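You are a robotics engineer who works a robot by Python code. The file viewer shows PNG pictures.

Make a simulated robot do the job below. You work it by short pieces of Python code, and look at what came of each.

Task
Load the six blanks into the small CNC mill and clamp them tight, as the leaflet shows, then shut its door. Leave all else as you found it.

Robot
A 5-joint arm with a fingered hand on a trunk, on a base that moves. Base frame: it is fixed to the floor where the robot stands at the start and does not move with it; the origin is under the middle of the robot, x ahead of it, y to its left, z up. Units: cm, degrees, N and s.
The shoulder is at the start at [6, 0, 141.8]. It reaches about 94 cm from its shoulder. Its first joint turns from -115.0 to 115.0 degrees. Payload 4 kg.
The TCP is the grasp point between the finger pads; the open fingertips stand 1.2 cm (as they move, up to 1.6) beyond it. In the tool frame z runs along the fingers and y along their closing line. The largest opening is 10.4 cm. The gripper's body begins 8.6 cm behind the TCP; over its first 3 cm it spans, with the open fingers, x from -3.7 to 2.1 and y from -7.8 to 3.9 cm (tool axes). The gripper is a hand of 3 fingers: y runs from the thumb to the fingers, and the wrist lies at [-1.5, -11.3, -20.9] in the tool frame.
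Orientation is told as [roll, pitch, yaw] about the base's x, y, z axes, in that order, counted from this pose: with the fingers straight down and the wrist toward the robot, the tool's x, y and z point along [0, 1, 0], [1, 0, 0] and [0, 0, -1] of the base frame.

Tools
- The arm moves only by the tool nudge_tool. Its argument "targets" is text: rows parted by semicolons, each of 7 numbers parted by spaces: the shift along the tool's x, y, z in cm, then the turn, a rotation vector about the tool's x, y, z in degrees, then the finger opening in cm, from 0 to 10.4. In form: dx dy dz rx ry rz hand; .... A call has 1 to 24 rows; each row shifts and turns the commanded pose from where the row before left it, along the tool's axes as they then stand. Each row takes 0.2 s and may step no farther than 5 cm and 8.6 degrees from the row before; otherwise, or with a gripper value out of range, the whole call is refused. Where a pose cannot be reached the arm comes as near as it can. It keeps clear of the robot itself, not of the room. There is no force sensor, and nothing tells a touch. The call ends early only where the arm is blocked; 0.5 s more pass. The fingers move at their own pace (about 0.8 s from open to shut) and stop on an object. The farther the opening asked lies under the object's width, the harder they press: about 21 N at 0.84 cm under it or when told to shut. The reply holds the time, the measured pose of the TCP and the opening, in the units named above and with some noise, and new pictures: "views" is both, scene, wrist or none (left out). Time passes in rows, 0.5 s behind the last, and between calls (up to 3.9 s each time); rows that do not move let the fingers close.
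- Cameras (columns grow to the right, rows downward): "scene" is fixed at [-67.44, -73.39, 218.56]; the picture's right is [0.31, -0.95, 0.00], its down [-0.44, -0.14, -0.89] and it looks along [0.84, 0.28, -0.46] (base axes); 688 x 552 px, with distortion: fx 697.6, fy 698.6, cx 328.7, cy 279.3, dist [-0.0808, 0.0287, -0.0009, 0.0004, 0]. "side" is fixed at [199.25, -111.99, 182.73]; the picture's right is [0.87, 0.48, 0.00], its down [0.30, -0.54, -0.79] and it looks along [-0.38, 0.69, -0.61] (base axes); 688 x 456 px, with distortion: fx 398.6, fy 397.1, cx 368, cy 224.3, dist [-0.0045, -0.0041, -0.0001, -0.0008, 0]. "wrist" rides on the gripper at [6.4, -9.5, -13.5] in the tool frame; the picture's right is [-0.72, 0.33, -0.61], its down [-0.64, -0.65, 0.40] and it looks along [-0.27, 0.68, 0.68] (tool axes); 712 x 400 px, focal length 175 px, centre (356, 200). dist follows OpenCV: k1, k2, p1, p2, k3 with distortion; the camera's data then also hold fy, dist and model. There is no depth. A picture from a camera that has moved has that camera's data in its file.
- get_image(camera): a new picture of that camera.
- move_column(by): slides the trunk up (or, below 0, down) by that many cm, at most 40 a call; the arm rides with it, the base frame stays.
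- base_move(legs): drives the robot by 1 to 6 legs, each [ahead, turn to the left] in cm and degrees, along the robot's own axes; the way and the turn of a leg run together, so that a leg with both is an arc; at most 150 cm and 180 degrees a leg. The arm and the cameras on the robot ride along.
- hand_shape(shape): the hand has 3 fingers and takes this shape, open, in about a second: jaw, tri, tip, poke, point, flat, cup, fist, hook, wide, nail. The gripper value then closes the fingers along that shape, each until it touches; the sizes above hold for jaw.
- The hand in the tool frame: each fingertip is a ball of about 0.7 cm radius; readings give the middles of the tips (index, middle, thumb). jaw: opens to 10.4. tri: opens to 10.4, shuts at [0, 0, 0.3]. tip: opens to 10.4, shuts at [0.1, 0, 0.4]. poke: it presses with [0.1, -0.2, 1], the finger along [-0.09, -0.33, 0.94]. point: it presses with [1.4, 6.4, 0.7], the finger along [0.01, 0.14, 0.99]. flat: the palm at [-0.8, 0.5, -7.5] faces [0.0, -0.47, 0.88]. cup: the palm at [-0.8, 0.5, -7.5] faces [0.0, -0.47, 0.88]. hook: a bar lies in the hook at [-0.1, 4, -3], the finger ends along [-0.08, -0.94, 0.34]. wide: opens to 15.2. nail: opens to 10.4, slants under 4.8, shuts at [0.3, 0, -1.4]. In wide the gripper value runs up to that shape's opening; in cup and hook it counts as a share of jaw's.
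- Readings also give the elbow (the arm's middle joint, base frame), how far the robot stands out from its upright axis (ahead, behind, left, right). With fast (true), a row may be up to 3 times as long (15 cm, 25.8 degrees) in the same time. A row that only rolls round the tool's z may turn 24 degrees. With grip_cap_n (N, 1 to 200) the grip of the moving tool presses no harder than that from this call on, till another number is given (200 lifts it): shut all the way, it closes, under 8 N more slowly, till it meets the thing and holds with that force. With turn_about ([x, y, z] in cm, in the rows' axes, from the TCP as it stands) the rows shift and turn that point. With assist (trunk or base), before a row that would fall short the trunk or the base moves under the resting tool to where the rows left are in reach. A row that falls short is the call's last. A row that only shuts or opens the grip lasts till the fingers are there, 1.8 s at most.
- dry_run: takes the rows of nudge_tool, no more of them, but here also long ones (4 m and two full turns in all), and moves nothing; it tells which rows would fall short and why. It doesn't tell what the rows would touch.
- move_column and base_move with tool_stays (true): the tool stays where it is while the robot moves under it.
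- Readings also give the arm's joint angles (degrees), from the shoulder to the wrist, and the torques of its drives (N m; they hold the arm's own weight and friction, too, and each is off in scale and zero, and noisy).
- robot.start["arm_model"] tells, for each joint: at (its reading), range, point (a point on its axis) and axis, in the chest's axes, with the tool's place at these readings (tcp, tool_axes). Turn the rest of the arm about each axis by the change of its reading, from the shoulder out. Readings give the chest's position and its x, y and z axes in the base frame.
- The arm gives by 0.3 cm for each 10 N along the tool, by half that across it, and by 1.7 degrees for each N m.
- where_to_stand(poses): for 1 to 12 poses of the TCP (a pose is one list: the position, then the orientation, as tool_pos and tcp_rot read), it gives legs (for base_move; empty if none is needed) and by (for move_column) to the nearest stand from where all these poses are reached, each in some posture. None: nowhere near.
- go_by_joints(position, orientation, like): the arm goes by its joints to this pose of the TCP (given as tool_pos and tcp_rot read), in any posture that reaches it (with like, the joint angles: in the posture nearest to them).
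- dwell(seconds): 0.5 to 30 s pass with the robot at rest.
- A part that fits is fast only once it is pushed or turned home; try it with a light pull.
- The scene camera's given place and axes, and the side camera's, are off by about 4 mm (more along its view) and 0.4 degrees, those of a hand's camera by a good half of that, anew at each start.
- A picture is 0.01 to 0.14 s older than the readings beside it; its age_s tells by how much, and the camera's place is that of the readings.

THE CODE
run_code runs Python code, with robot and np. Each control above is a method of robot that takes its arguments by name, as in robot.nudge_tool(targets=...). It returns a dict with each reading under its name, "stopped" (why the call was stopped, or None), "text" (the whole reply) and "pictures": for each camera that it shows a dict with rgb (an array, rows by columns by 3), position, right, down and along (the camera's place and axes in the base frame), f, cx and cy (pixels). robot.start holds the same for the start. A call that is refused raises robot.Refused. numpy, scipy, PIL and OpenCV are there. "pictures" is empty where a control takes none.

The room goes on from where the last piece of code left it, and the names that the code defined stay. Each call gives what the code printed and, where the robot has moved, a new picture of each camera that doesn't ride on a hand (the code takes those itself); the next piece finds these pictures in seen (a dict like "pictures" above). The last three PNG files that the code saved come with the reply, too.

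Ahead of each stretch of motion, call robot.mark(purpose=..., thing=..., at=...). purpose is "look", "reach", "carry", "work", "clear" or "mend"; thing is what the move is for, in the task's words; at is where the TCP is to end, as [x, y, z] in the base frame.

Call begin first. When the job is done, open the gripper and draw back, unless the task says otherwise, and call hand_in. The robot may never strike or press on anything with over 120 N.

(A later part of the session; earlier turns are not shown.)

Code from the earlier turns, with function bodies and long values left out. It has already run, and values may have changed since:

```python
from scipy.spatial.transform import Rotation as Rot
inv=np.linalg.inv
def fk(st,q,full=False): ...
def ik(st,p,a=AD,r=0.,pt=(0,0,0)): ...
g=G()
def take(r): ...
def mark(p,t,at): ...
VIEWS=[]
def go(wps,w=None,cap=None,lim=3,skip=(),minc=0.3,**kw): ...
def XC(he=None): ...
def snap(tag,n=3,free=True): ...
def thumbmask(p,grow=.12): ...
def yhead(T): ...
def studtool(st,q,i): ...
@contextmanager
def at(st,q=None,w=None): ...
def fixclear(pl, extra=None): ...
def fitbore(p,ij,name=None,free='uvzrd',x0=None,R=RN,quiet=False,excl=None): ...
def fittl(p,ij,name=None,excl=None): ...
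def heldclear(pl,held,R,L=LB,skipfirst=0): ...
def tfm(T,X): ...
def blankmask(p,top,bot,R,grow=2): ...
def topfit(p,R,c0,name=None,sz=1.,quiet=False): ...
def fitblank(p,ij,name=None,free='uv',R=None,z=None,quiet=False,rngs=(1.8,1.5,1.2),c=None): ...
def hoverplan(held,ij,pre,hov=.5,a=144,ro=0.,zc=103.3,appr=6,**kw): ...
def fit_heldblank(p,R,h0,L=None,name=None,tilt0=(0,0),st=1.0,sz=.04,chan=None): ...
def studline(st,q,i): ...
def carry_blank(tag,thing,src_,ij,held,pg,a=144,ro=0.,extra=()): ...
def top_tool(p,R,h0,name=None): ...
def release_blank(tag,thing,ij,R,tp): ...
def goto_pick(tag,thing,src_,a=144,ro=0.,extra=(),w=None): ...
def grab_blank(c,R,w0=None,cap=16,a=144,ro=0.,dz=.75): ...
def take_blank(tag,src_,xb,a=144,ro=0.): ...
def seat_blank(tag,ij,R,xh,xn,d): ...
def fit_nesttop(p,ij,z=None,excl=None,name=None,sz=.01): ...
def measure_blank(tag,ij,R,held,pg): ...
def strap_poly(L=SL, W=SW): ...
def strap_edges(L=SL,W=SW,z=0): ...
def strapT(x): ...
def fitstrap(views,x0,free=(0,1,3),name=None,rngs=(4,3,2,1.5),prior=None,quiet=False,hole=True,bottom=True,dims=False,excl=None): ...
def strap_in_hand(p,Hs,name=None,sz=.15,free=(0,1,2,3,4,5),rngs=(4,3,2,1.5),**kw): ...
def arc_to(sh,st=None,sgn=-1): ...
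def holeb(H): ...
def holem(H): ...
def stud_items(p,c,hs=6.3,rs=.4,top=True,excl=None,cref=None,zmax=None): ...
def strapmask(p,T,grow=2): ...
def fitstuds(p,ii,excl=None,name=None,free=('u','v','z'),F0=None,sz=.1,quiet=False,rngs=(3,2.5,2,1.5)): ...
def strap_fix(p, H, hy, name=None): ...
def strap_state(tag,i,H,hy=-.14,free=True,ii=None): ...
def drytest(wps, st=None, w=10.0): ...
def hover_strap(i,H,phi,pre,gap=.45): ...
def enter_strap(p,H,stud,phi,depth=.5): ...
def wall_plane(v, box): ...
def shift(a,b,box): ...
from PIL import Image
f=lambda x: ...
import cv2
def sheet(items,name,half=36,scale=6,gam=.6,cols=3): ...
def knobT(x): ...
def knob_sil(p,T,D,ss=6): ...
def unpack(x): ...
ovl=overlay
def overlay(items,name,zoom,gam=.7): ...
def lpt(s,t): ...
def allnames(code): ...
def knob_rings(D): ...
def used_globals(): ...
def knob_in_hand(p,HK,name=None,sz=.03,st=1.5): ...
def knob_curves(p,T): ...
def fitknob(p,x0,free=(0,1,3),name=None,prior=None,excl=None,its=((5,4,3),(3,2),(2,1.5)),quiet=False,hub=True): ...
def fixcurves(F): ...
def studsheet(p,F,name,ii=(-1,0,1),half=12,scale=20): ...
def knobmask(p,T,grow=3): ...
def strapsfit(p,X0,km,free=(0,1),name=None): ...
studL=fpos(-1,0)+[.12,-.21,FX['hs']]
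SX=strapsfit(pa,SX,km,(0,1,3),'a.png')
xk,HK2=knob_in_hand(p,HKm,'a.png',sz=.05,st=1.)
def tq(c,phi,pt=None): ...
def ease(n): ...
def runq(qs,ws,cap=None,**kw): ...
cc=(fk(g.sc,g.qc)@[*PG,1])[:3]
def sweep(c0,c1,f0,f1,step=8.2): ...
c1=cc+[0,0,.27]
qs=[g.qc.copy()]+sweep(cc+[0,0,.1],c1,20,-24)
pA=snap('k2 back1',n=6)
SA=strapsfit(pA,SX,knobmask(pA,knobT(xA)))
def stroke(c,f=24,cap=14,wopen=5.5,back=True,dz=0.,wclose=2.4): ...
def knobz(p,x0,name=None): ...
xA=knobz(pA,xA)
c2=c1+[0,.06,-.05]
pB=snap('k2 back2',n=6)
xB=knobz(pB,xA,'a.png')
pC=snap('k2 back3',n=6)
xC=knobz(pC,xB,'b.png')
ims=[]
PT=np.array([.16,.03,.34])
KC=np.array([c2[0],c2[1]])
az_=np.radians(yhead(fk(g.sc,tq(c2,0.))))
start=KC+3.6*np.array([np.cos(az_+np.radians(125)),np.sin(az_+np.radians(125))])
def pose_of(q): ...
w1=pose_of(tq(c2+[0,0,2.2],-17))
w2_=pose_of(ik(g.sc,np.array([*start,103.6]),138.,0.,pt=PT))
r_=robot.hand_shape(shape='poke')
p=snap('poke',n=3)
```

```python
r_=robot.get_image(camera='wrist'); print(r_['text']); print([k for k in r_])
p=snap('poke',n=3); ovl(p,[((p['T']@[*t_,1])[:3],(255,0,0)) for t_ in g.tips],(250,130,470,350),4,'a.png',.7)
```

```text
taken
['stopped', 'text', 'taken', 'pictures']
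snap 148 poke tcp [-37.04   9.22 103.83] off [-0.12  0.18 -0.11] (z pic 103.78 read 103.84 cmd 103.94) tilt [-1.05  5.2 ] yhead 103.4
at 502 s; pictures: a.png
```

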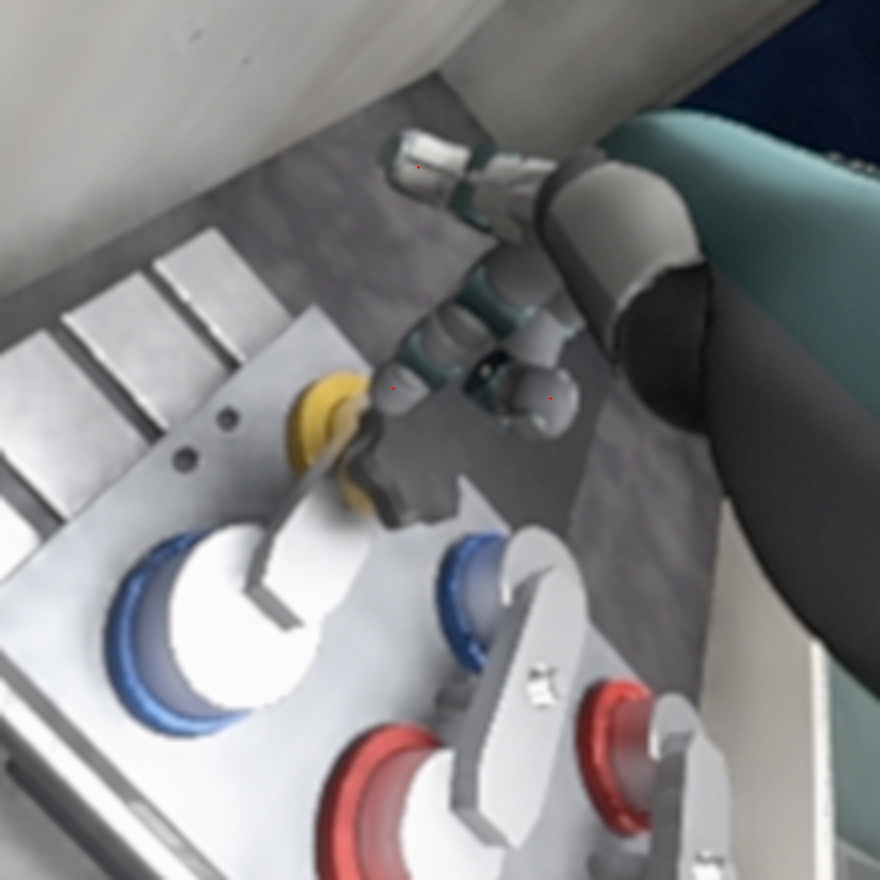

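```python
PT=np.array(g.tips[0]); g.wc=10.4
def fq(c,a=138.): return ik(g.sc,np.array(c,float),a,0.,pt=PT)
cur=(fk(g.sc,g.qc)@[*PT,1])[:3]; ang0=az_+np.radians(118); start=KC+3.9*np.array([np.cos(ang0),np.sin(ang0)]); print(cur,start)
tgt=np.array([*start,100.45]); mid=np.array([*start,102.3])
go([pose_of(fq(mid)),pose_of(fq(tgt))],w=10.4,mode='lin',skip=('plate',),vmax=1.2,vend=.4)
p=snap('poke beside',n=6); print(g.tips.tolist(),g.w); x=knobz(p,xC,'b.png')
ovl(p,[((p['T']@[*t_,1])[:3],(255,0,0)) for t_ in g.tips],(280,160,440,320),6,'a.png',.7)
```

```text
[-37.28  10.21 103.37] [-37.62   9.21]
rows 4 t 502.9 tcp [-37.36   8.26 100.93] err [-0.1   0.21 -0.09] zs 124.14 w 0.0 tau [ -0.4  -10.97  -4.81  -0.82   0.01]
snap 149 poke beside tcp [-37.48   8.24 100.95] off [-0.22  0.19 -0.07] (z pic 100.95 read 100.93 cmd 101.02) tilt [-1.49  5.19] yhead 103.7
[[0.06, 1.06, 0.58], [-0.96, -0.35, -4.75], [3.63, 4.03, -3.1]] 0.0
knob [-34.74  11.65  98.2   -8.56] scene shift [-0.11  0.06] along -0.08 across -0.04  z 98.13
at 503 s; pictures: scene, side, b.png, a.png
```

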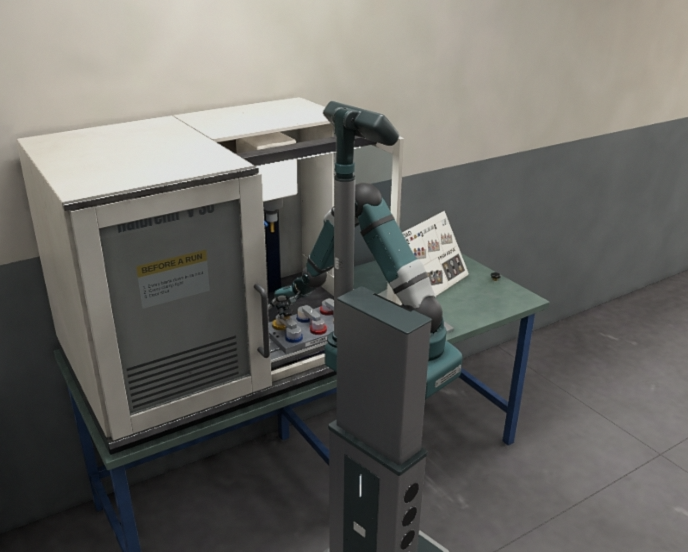

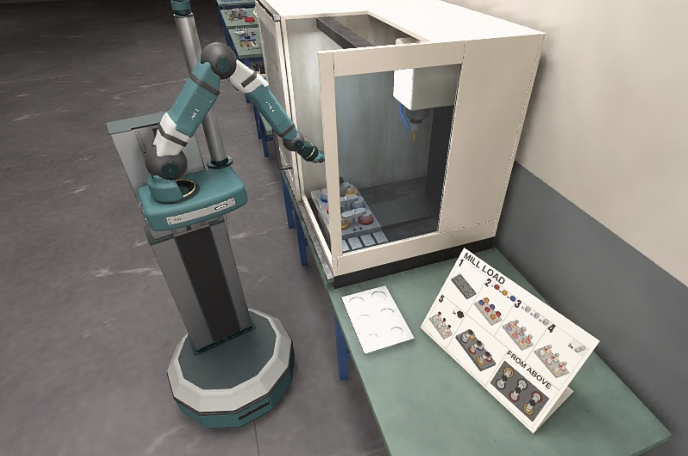

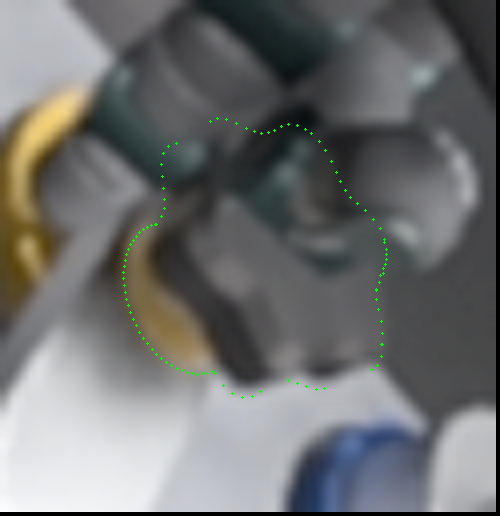

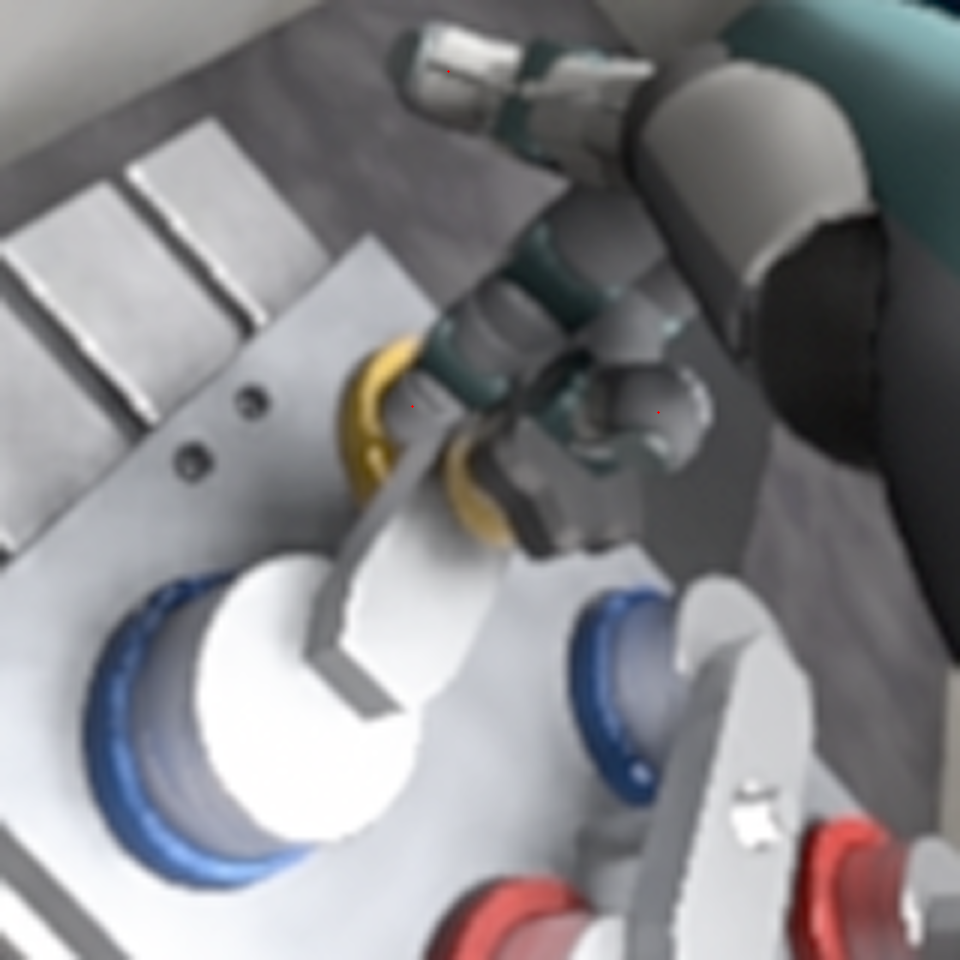

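```python
thumbmask_jaw=thumbmask
_pm=np.zeros((400,712),np.uint8); cv2.fillPoly(_pm,[np.round(np.array([(375,400),(415,335),(550,190),(385,100),(390,0),(2500,0),(2500,1400),(960,720),(870,480),(720,480),(590,482),(500,420),(430,460),(385,445)])/6+[280,160]).astype(np.int32)],1)
def thumbmask(p):
    return _pm>0 if p['tips'][1][2]<-3 else thumbmask_jaw(p)
print(type(thumbmask_jaw(pA)),thumbmask_jaw(pA).dtype,thumbmask_jaw(pA).mean())
x=knobz(p,xC,'b.png'); xP=x.copy()
PT=np.array([.07,1.1,.62]); KC=np.array([-34.55,11.55])
g.crank=dict(ang=None,z=100.35)
def crank(n,r1=2.5,per=16,dz=-.15,inrows=4,out=None,a=138.,rows_out=2):
    cur=(fk(g.sc,g.qc)@[*PT,1])[:3]; d=cur[:2]-KC; a0_=np.arctan2(d[1],d[0]); r0_=np.linalg.norm(d); qs=[]
    for k in range(1,n+1):
        an=a0_-2*np.pi*k/per; r=r1+(r0_-r1)*max(0,1-k/inrows)**1.5; z=g.crank['z']+dz*k/per; z+=(cur[2]-g.crank['z'])*max(0,1-k/inrows)
        if out and k>n-rows_out: r=r1+(out-r1)*(k-n+rows_out)/rows_out
        qs.append(fq([*(KC+r*np.array([np.cos(an),np.sin(an)])),z],a))
    g.crank['z']+=dz*n/per; runq(qs,[10.4]*n); print('angle',np.degrees(an)%360,'tips',g.tips.tolist())
crank(24)
p=snap('crank1',n=6,free=False); x1=knobz(p,xP,'b.png'); ovl(p,[((p['T']@[*t_,1])[:3],(255,0,0)) for t_ in g.tips],(270,170,430,330),6,'a.png',.7)
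```

```text
<class 'numpy.ndarray'> bool 0.24017907303370786
knob [-34.74  11.83  98.2   -8.78] scene shift [-0.09  0.06] along 0.07 across 0.04  z 98.26
rows 24 t 508.2 tcp [-32.3   12.33 100.52] err [ 0.06  0.36 -0.13] zs 124.11 w 0.0 tau [ -2.81 -11.06  -2.32   0.35   0.06]
angle 38.259811114066224 tips [[0.16, 0.76, 0.52], [-0.96, -0.35, -4.75], [3.58, 3.94, -3.03]]
snap 150 crank1 tcp [-32.26  12.4  100.49] off [ 0.1   0.43 -0.16] (z pic 100.47 read 100.52 cmd 100.65) tilt [-0.89  5.45] yhead 97.9
knob [-34.72  11.66  98.2   -8.01] scene shift [-0.04  0.12] along -0.15 across 0.01  z 98.02
at 508 s; pictures: scene, side, b.png, a.png
```

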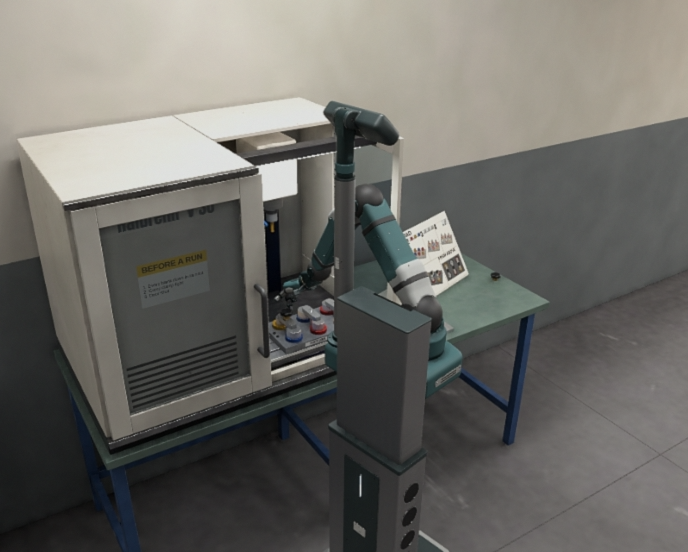

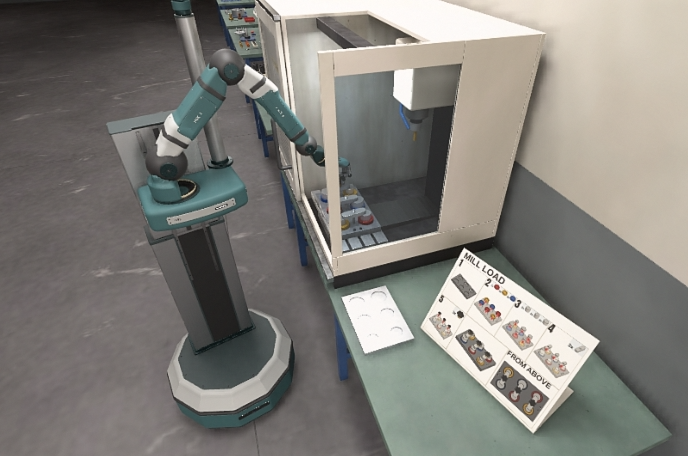

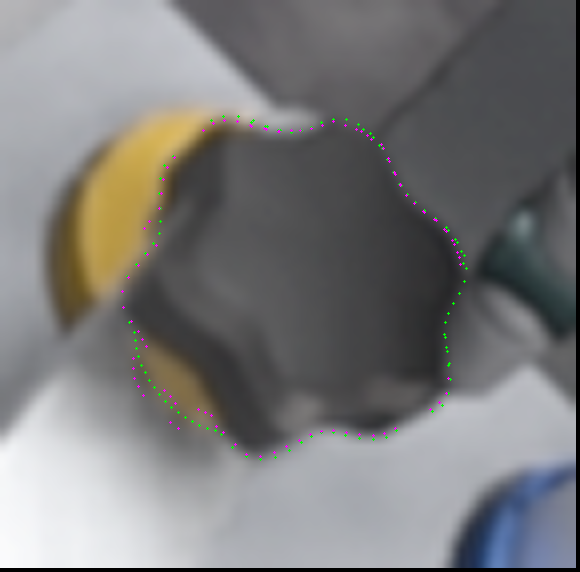

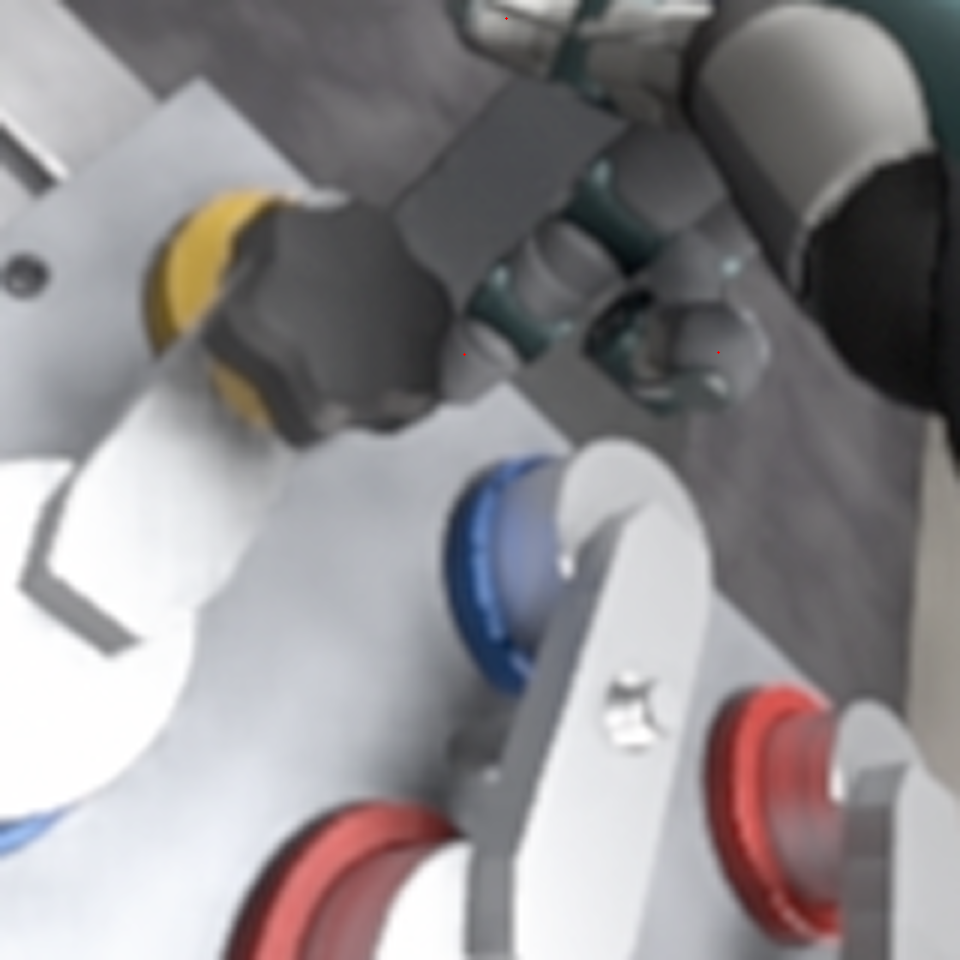

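```python
crank(17,inrows=1)
p2=snap('crank2',n=6,free=False); x2=knobz(p2,[*x1[:3],x1[3]-20],'b.png'); ovl(p2,[((p2['T']@[*t_,1])[:3],(255,0,0)) for t_ in g.tips],(270,170,430,330),6,'a.png',.7)
```

```text
rows 17 t 512.4 tcp [-31.68  11.3  100.34] err [ 0.25  0.2  -0.15] zs 124.11 w 0.0 tau [ -6.01 -11.42  -4.27  -0.56   0.28]
angle 15.759811114066451 tips [[0.34, 0.16, 0.28], [-0.96, -0.35, -4.75], [3.74, 3.89, -2.97]]
snap 151 crank2 tcp [-31.78  11.46 100.32] off [ 0.14  0.36 -0.16] (z pic 100.31 read 100.34 cmd 100.49) tilt [-0.93  5.37] yhead 97.6
knob [-34.9   11.42  98.2  -41.83] scene shift [-0.18  0.09] along -0.37 across 0.03  z 97.79
at 512 s; pictures: scene, side, b.png, a.png
```

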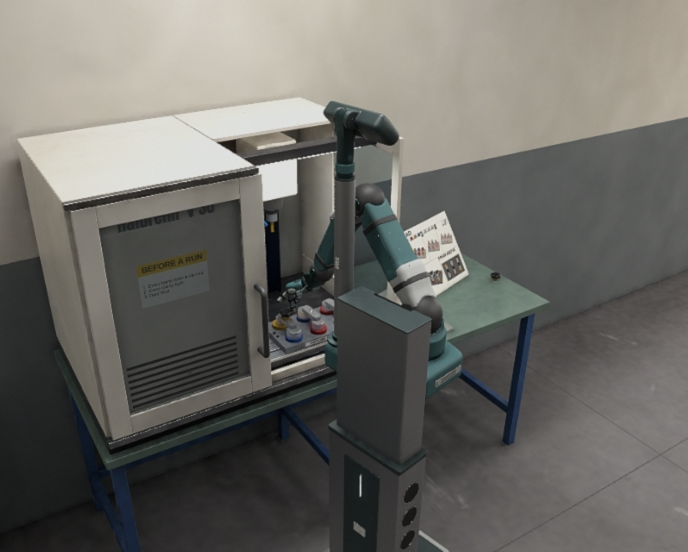

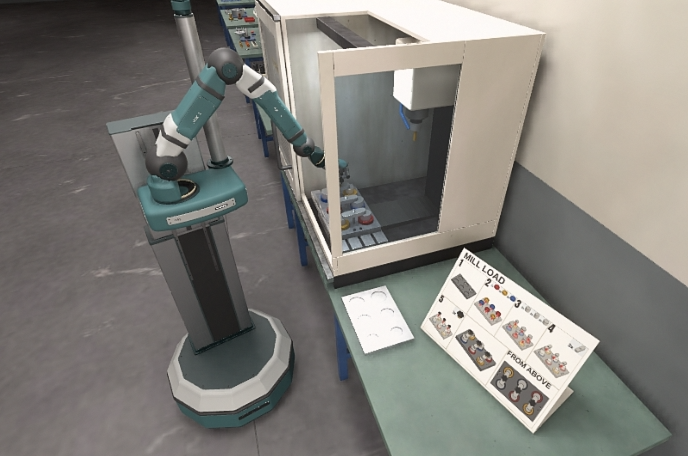

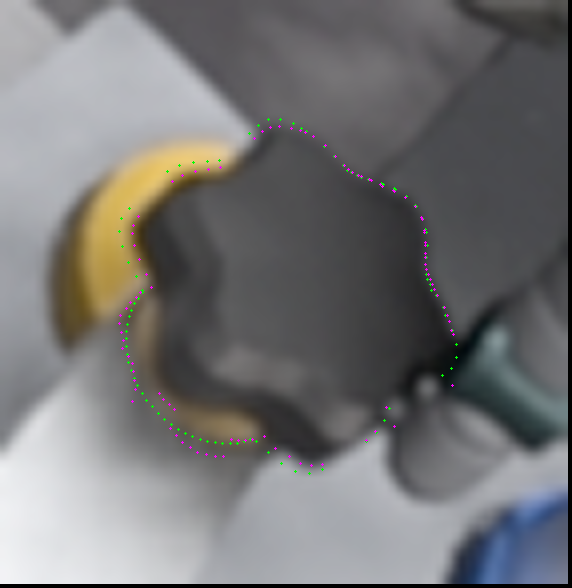

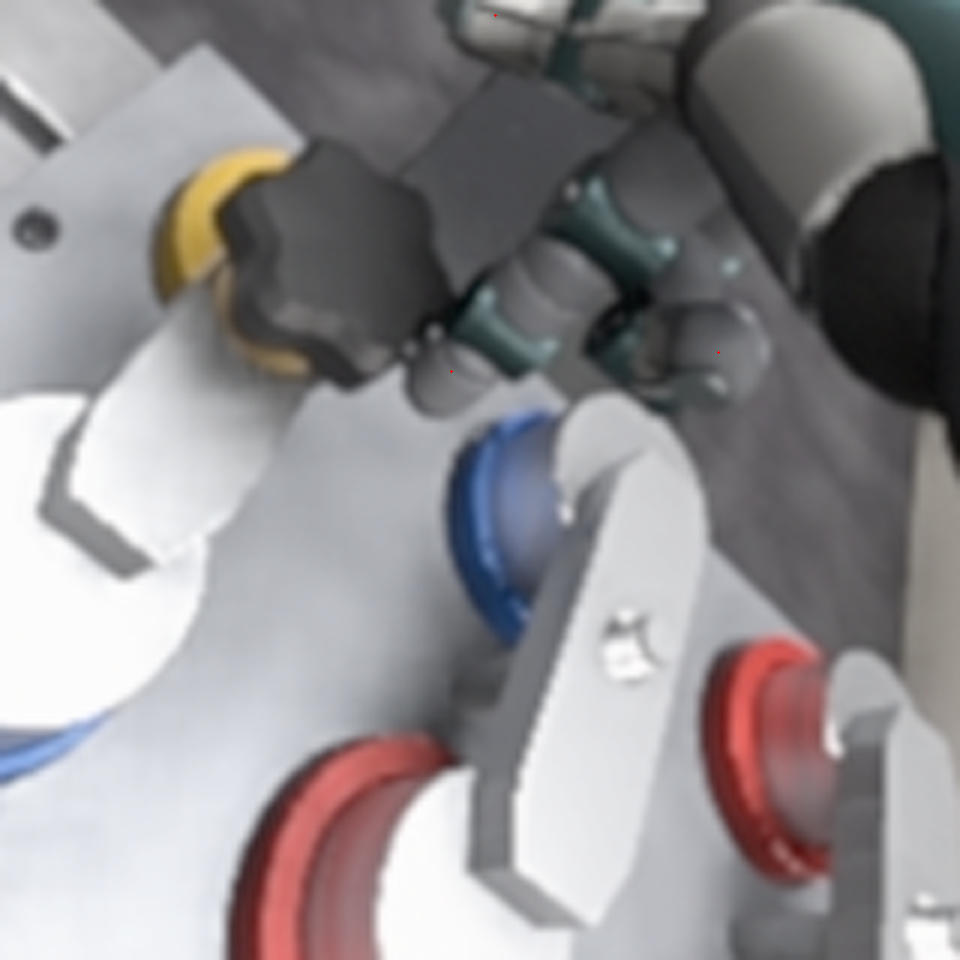

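```python
def knobz(p,x0,name=None,stud=None,ref=(-1,0)):
    stud=studL if stud is None else stud; x=np.array(x0,float); cam=(p['T']@XC())[:3,3]
    S=strapsfit(p,{i:SX[i] for i in ref},knobmask(p,knobT(x))); d=np.mean([S[i][:2]-SX[i][:2] for i in ref],0)
    for it in range(3):
        x=fitknob(p,x,free=(0,1,3),name=name if it==2 else None,quiet=True,its=((3,2),(2,1.5)))
        e=x[:2]-cam[:2]; k=(cam[2]-x[2]-2)/np.linalg.norm(e); e/=np.linalg.norm(e); rel=x[:2]-d-stud[:2]; x[2]+=k*(rel@e); x[:2]-=e*(rel@e)
    print('knob',x[:4],'scene shift',d,'across %.2f'%np.cross([*e,0],[*rel,0])[2]); return x
for q_,x_ in ((pA,xA),(pB,xB),(pC,xC),(VIEWS[149],xP),(VIEWS[150],x1),(p2,x2)): x=knobz(q_,x_,'a.png')
x2=x
```

```text
knob [-34.74  11.93  98.24 -10.3 ] scene shift [-0.05  0.23] across 0.05
knob [-34.77  11.81  98.25  -8.09] scene shift [-0.05  0.12] across 0.08
knob [-34.74  11.67  98.19  -8.5 ] scene shift [-0.1  -0.02] across 0.00
knob [-34.78  11.77  98.26  -8.93] scene shift [-0.09  0.06] across 0.05
knob [-34.7   11.81  98.03  -7.96] scene shift [-0.04  0.12] across 0.02
knob [-34.81  11.78  97.86 -41.49] scene shift [-0.18  0.09] across -0.01
at 512 s; pictures: a.png
```

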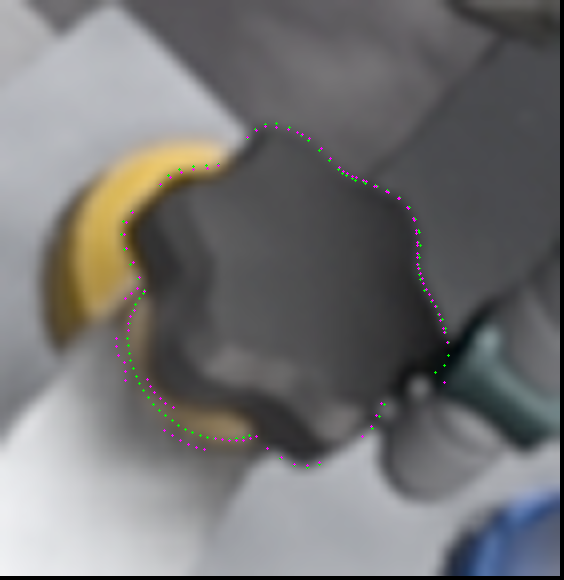

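```python
PT=np.array([.25,.15,.32])
crank(24,r1=2.55,inrows=2)
p3=snap('crank3',n=6,free=False); x3=knobz(p3,[*x2[:2],97.65,x2[3]],'b.png'); ovl(p3,[((p3['T']@[*t_,1])[:3],(255,0,0)) for t_ in g.tips],(290,150,450,310),6,'a.png',.7)
```

```text
rows 24 t 517.8 tcp [-36.91  11.83 100.11] err [-0.11  0.07  0.06] zs 124.02 w 0.0 tau [  0.97 -11.84  -6.06  -1.11  -0.04]
angle 172.53683330287072 tips [[0.37, -0.32, 0.14], [-0.96, -0.35, -4.75], [3.71, 3.84, -3.1]]
snap 152 crank3 tcp [-37.01  11.74 100.09] off [-0.21 -0.02  0.04] (z pic 100.07 read 100.11 cmd 100.05) tilt [-1.16  5.11] yhead 102.4
knob [-34.69  11.78  97.81 -20.35] scene shift [-0.03  0.08] across 0.03
at 518 s; pictures: scene, side, b.png, a.png
```

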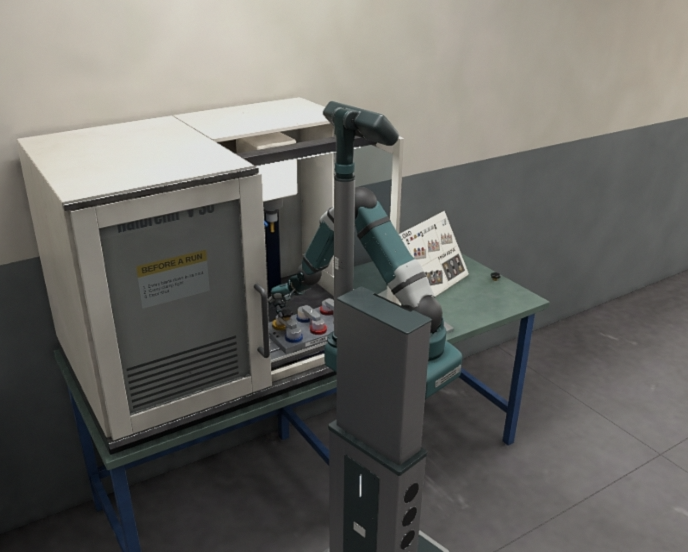

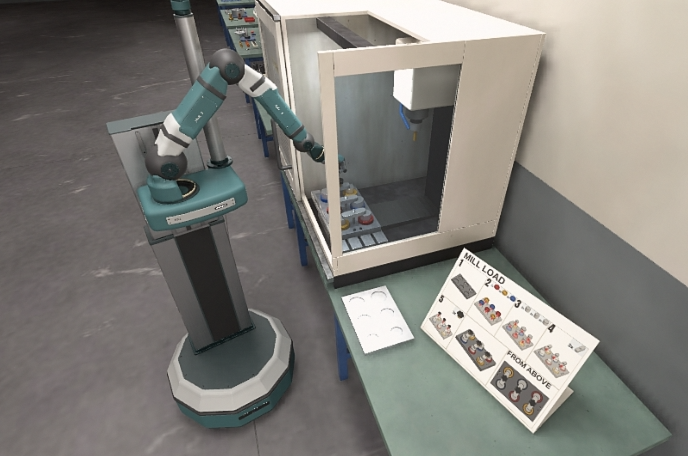

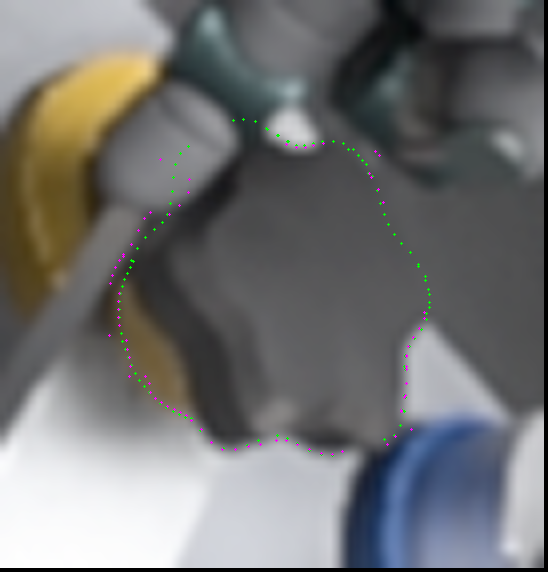

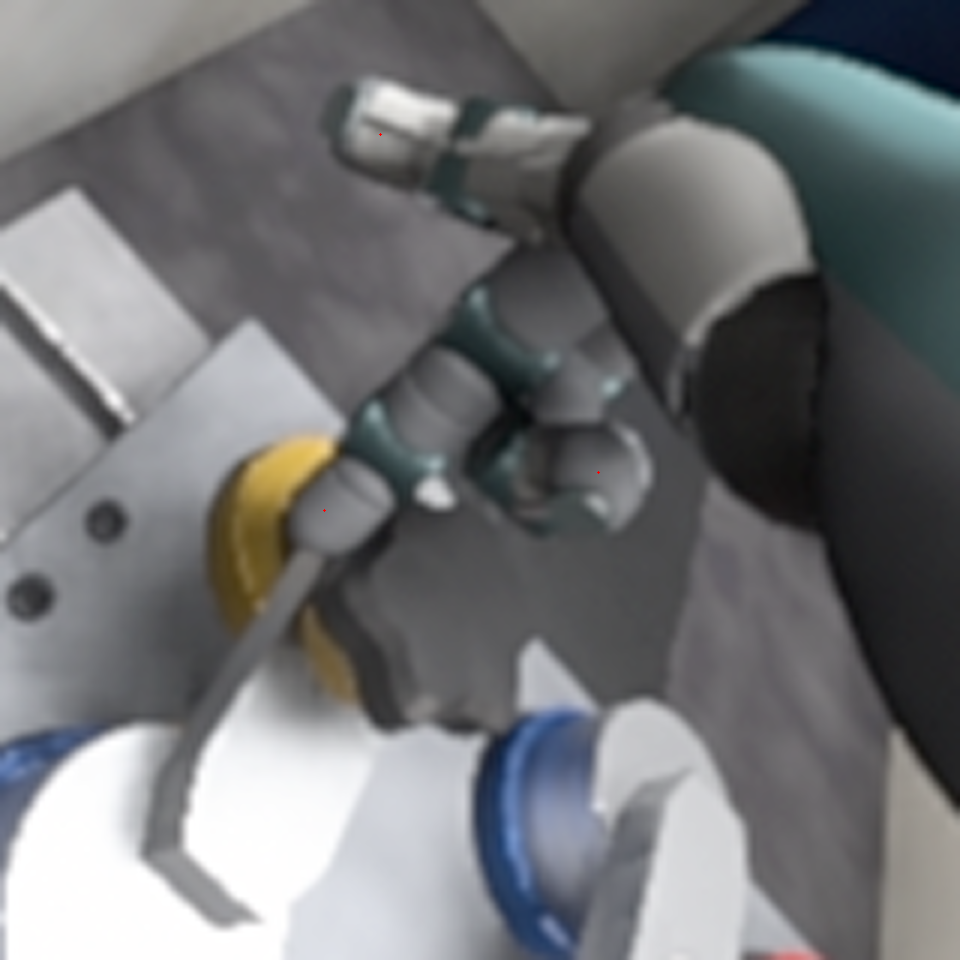

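```python
PT=np.array([.33,-.2,.18])
crank(6,r1=2.55,inrows=1,per=14.4)
p4=snap('crank4',n=6,free=False); x4=knobz(p4,[*x2[:2],97.7,x3[3]-15],'b.png'); ovl(p4,[((p4['T']@[*t_,1])[:3],(255,0,0)) for t_ in g.tips],(270,170,430,330),6,'a.png',.7)
```

```text
rows 6 t 519.5 tcp [-32.11  13.32  99.94] err [-0.06  0.24  0.07] zs 124.14 w 0.0 tau [ -1.11 -11.48  -4.01  -0.18   0.02]
angle 30.870188564167393 tips [[0.32, -0.32, 0.19], [-0.96, -0.35, -4.75], [3.67, 3.92, -2.99]]
snap 153 crank4 tcp [-32.22  13.32  99.9 ] off [-0.16  0.23  0.03] (z pic 99.88 read 99.94 cmd 99.87) tilt [-0.73  5.22] yhead 97.6
knob [-34.75  11.76  97.7  -45.44] scene shift [-0.06  0.07] across 0.05
at 519 s; pictures: scene, side, b.png, a.png
```

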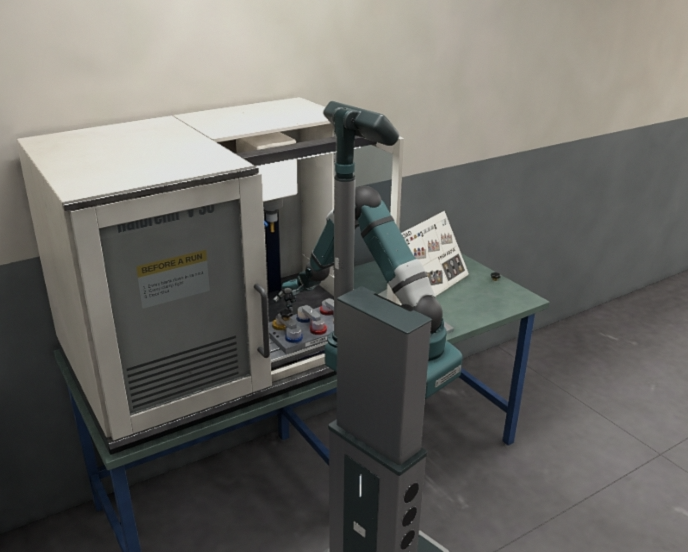

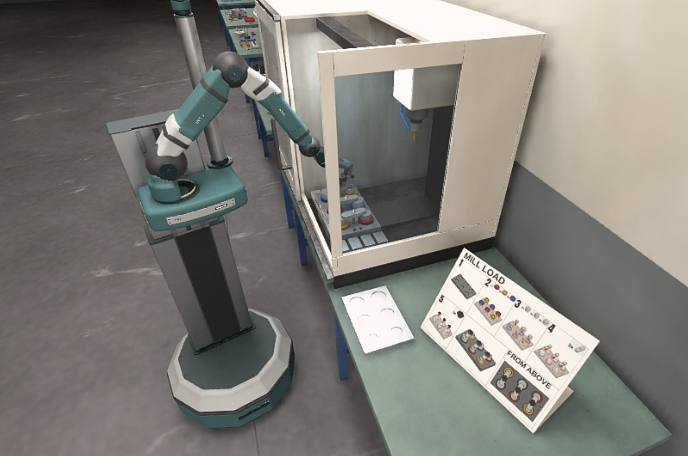

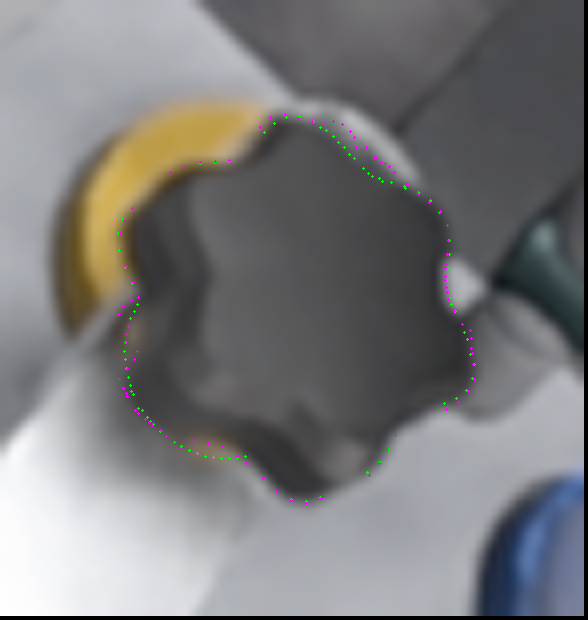

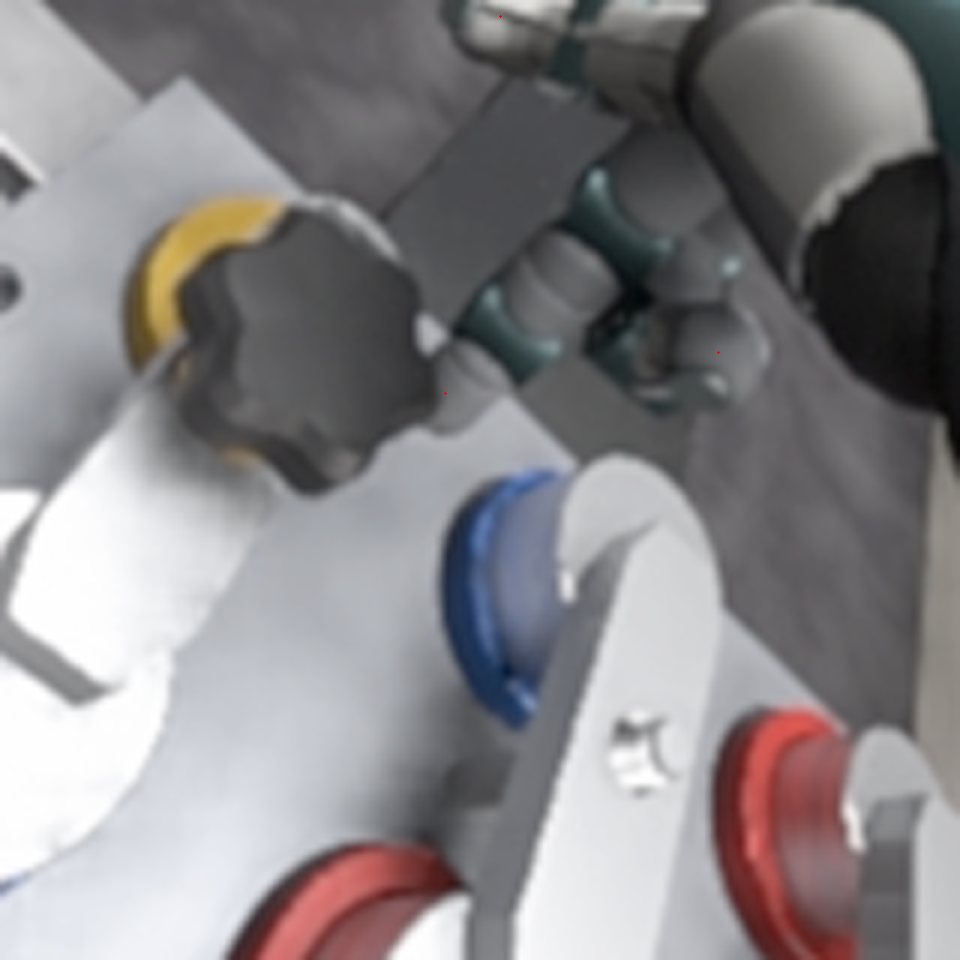

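```python
PT=np.array([.32,-.3,.18])
crank(18,r1=2.45,inrows=1)
p5=snap('crank5',n=6,free=False); x5=knobz(p5,[*x2[:2],97.55,x4[3]-15],'b.png'); ovl(p5,[((p5['T']@[*t_,1])[:3],(255,0,0)) for t_ in g.tips],(270,150,430,310),6,'a.png',.7)
```

```text
rows 18 t 523.5 tcp [-31.77  11.51  99.68] err [ 0.15  0.32 -0.03] zs 124.10 w 0.0 tau [ -4.54 -10.52  -1.79   0.75   0.16]
angle 343.70097756310076 tips [[0.23, -0.13, 0.29], [-0.96, -0.35, -4.75], [3.72, 3.87, -3.11]]
snap 154 crank5 tcp [-31.81  11.6   99.65] off [ 0.11  0.41 -0.06] (z pic 99.64 read 99.68 cmd 99.71) tilt [-0.91  5.14] yhead 97.2
knob [-34.7   11.79  97.65 -71.45] scene shift [-0.04  0.1 ] across 0.02
at 524 s; pictures: scene, side, b.png, a.png
```

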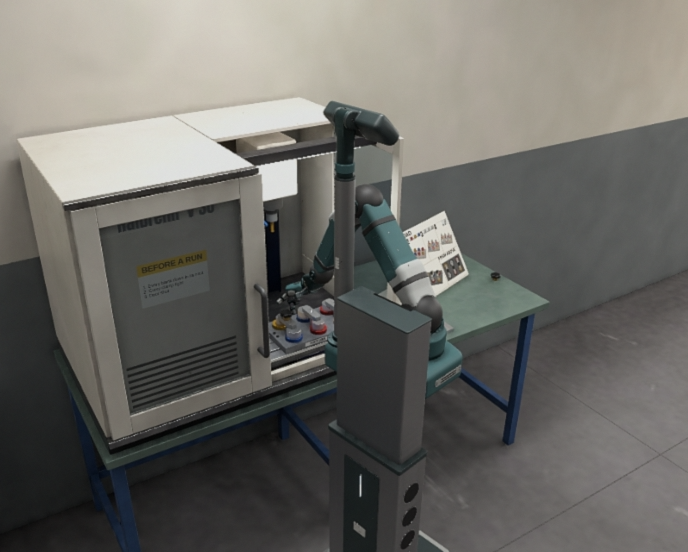

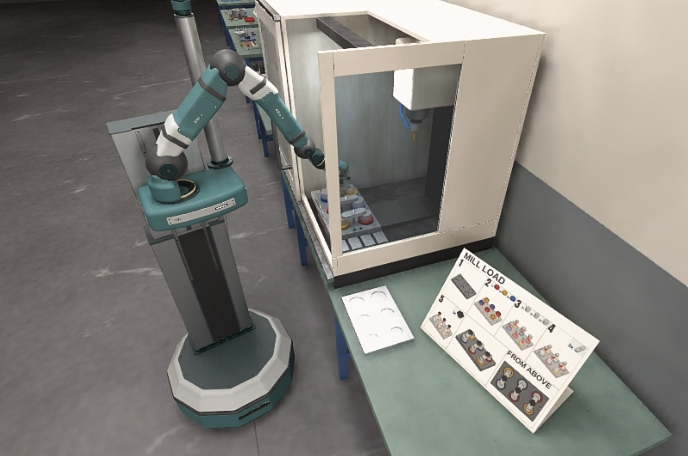

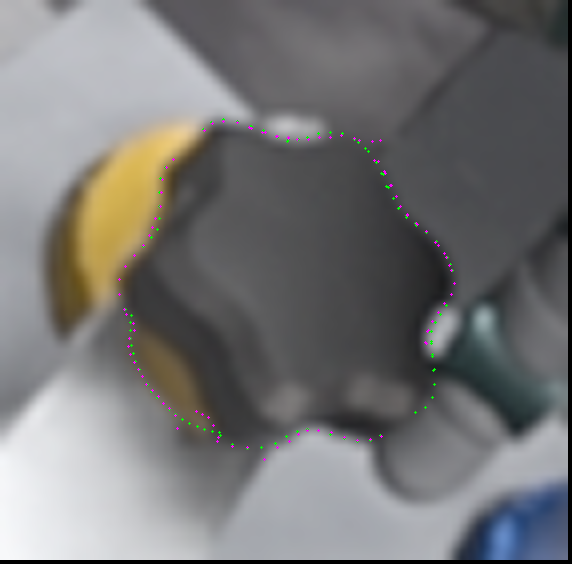

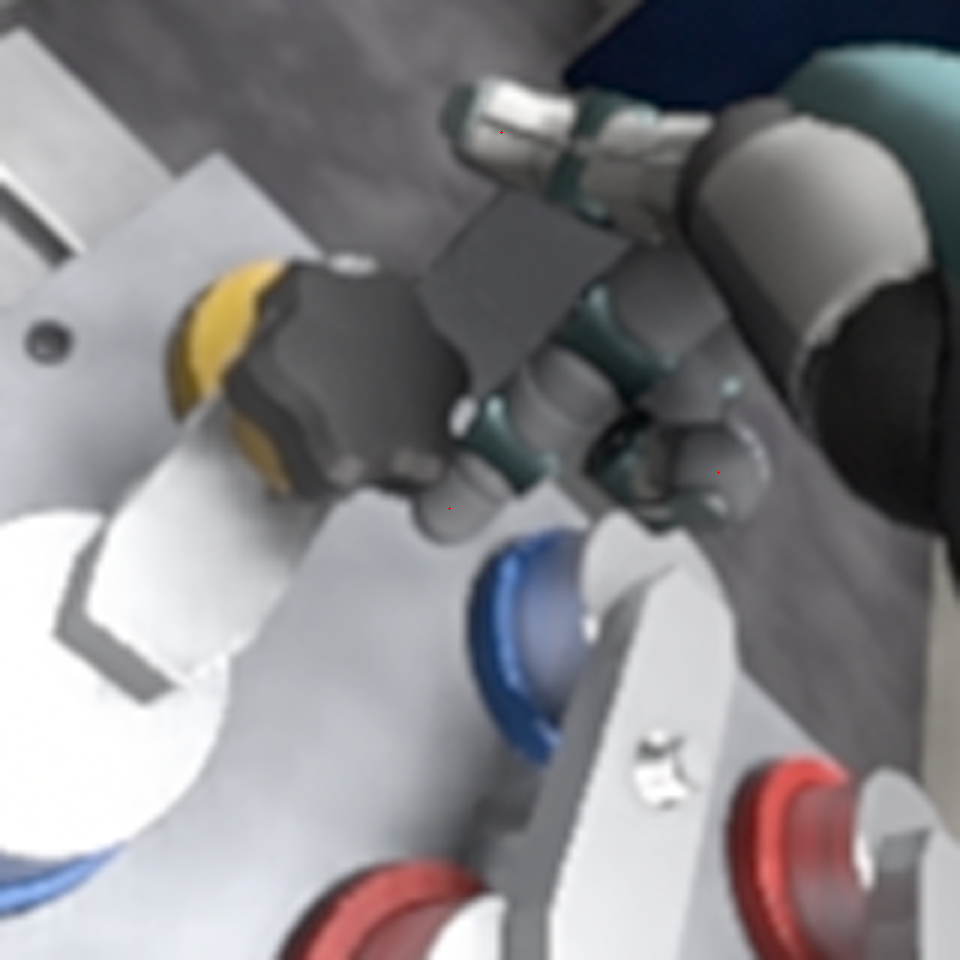

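```python
PT=np.array([.28,-.2,.24])
crank(6,r1=2.45,inrows=1,dz=0,out=3.5,rows_out=2)
p6=snap('crank6',n=6,free=True); x6=knobz(p6,[*x2[:2],97.6,x5[3]-10],'b.png'); ovl(p6,[((p6['T']@[*t_,1])[:3],(255,0,0)) for t_ in g.tips],(270,150,430,310),6,'a.png',.7)
```

```text
rows 6 t 525.6 tcp [-37.43   9.95  99.84] err [-0.13 -0.02  0.07] zs 124.00 w 0.0 tau [ -0.34 -11.49  -5.18  -0.77   0.03]
angle 211.32617514986083 tips [[0.15, 0.59, 0.56], [-0.96, -0.35, -4.75], [3.72, 3.86, -3.01]]
snap 155 crank6 tcp [-37.5   10.14  99.77] off [-0.19  0.17  0.01] (z pic 99.79 read 99.84 cmd 99.77) tilt [-1.18  4.87] yhead 103.4
knob [ -34.73   11.85   97.64 -106.41] scene shift [-0.06  0.15] across 0.03
at 526 s; pictures: scene, side, b.png, a.png
```

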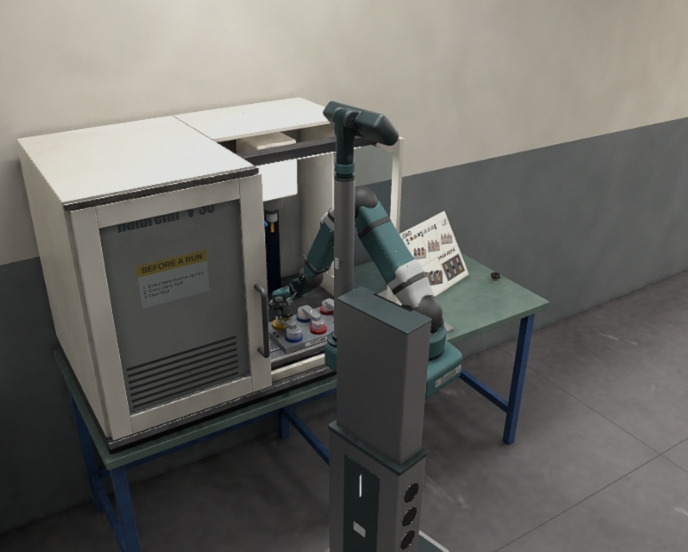

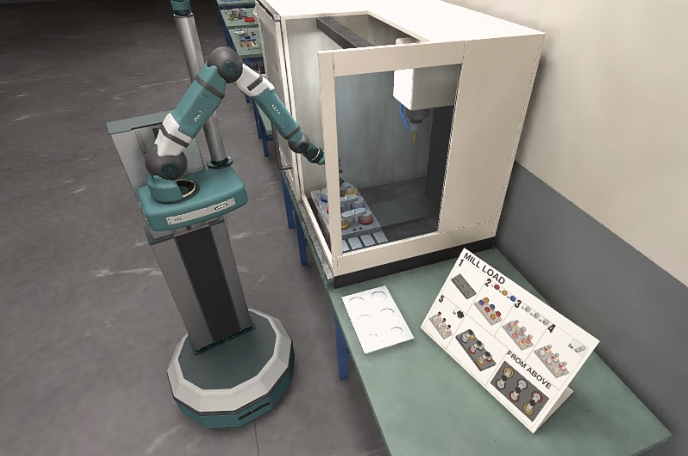

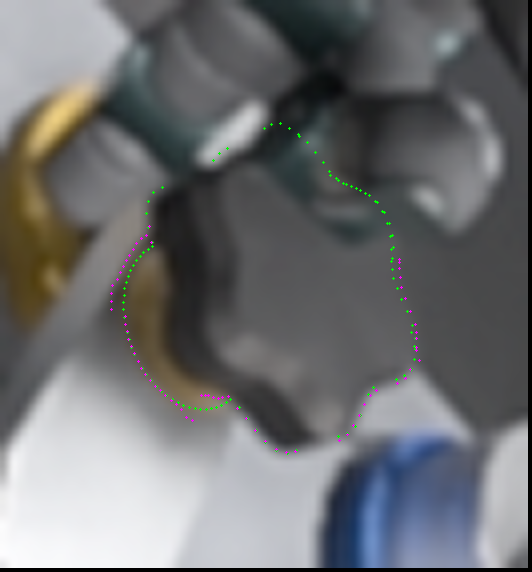

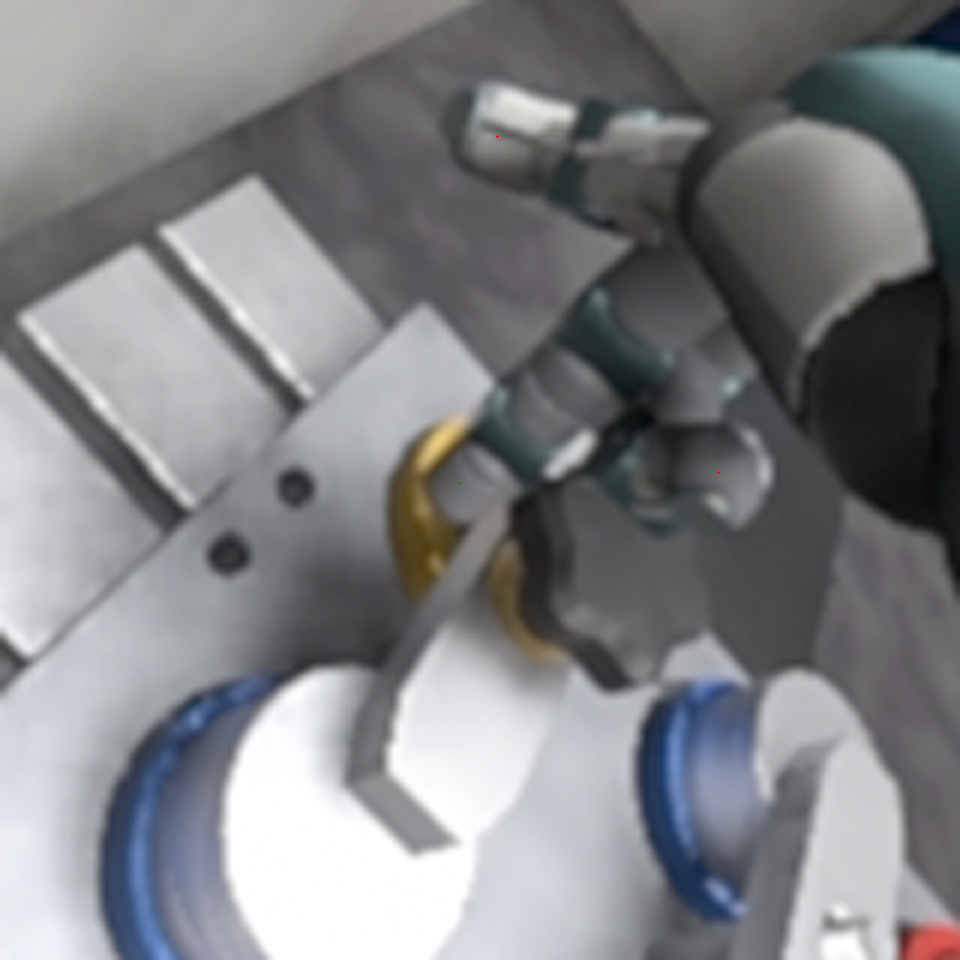

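```python
cT=np.array([c2[0],c2[1]-.03,99.62]); cur=(fk(g.sc,g.qc)@[*PT,1])[:3]
mark('work','first star knob: tighten it',cT)
go([pose_of(fq([cur[0]-.1,cur[1]-.1,101.6])),pose_of(tq(cT+[-.8,-.6,3.6],-8))],w=10.4,mode='lin',skip=('plate',),vmax=2.5)
r_=robot.hand_shape(shape='jaw'); take(r_); g.wc=10.4; print(g.tips.tolist(),g.w)
go([pose_of(tq(cT+[0,0,1.8],-20)),pose_of(tq(cT,-22.5))],w=5.6,wspan=(0,.7),mode='lin',skip=('plate',),vmax=2.,vend=.4)
pD=snap('k2 tighten0',n=6); xD=knobz(pD,x6,'b.png'); print(g.tips.tolist(),(inv(pD['T'])@knobT(xD)@[0,0,1.95,1])[:3]); ovl(pD,[],(290,190,400,300),8,'a.png',.7)
```

```text
rows 5 t 527.1 tcp [-35.62  10.92 103.48] err [-0.12 -0.05 -0.05] zs 124.00 w 0.0 tau [ -0.23 -11.32  -5.81  -0.79   0.05]
[[0.44, 5.32, 0.48], [-1.02, 5.25, 0.41], [3.81, 4.22, -3.34]] 3.95
rows 5 t 529.8 tcp [-34.78  11.48  99.89] err [-0.03 -0.    0.  ] zs 124.00 w 2.31 tau [ -0.43 -11.36  -5.45  -0.69   0.06]
snap 156 k2 tighten0 tcp [-34.9   11.58  99.8 ] off [-0.15  0.1  -0.09] (z pic 99.73 read 99.89 cmd 99.89) tilt [16.85 13.92] yhead 129.6
knob [ -34.74   11.72   97.64 -106.88] scene shift [-0.07  0.03] across 0.03
[[0.01, 3.86, 0.29], [-1.21, 3.42, 0.37], [1.47, 4.56, -3.83]] [-0.13  0.    0.28]
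at 530 s; pictures: scene, side, b.png, a.png
```

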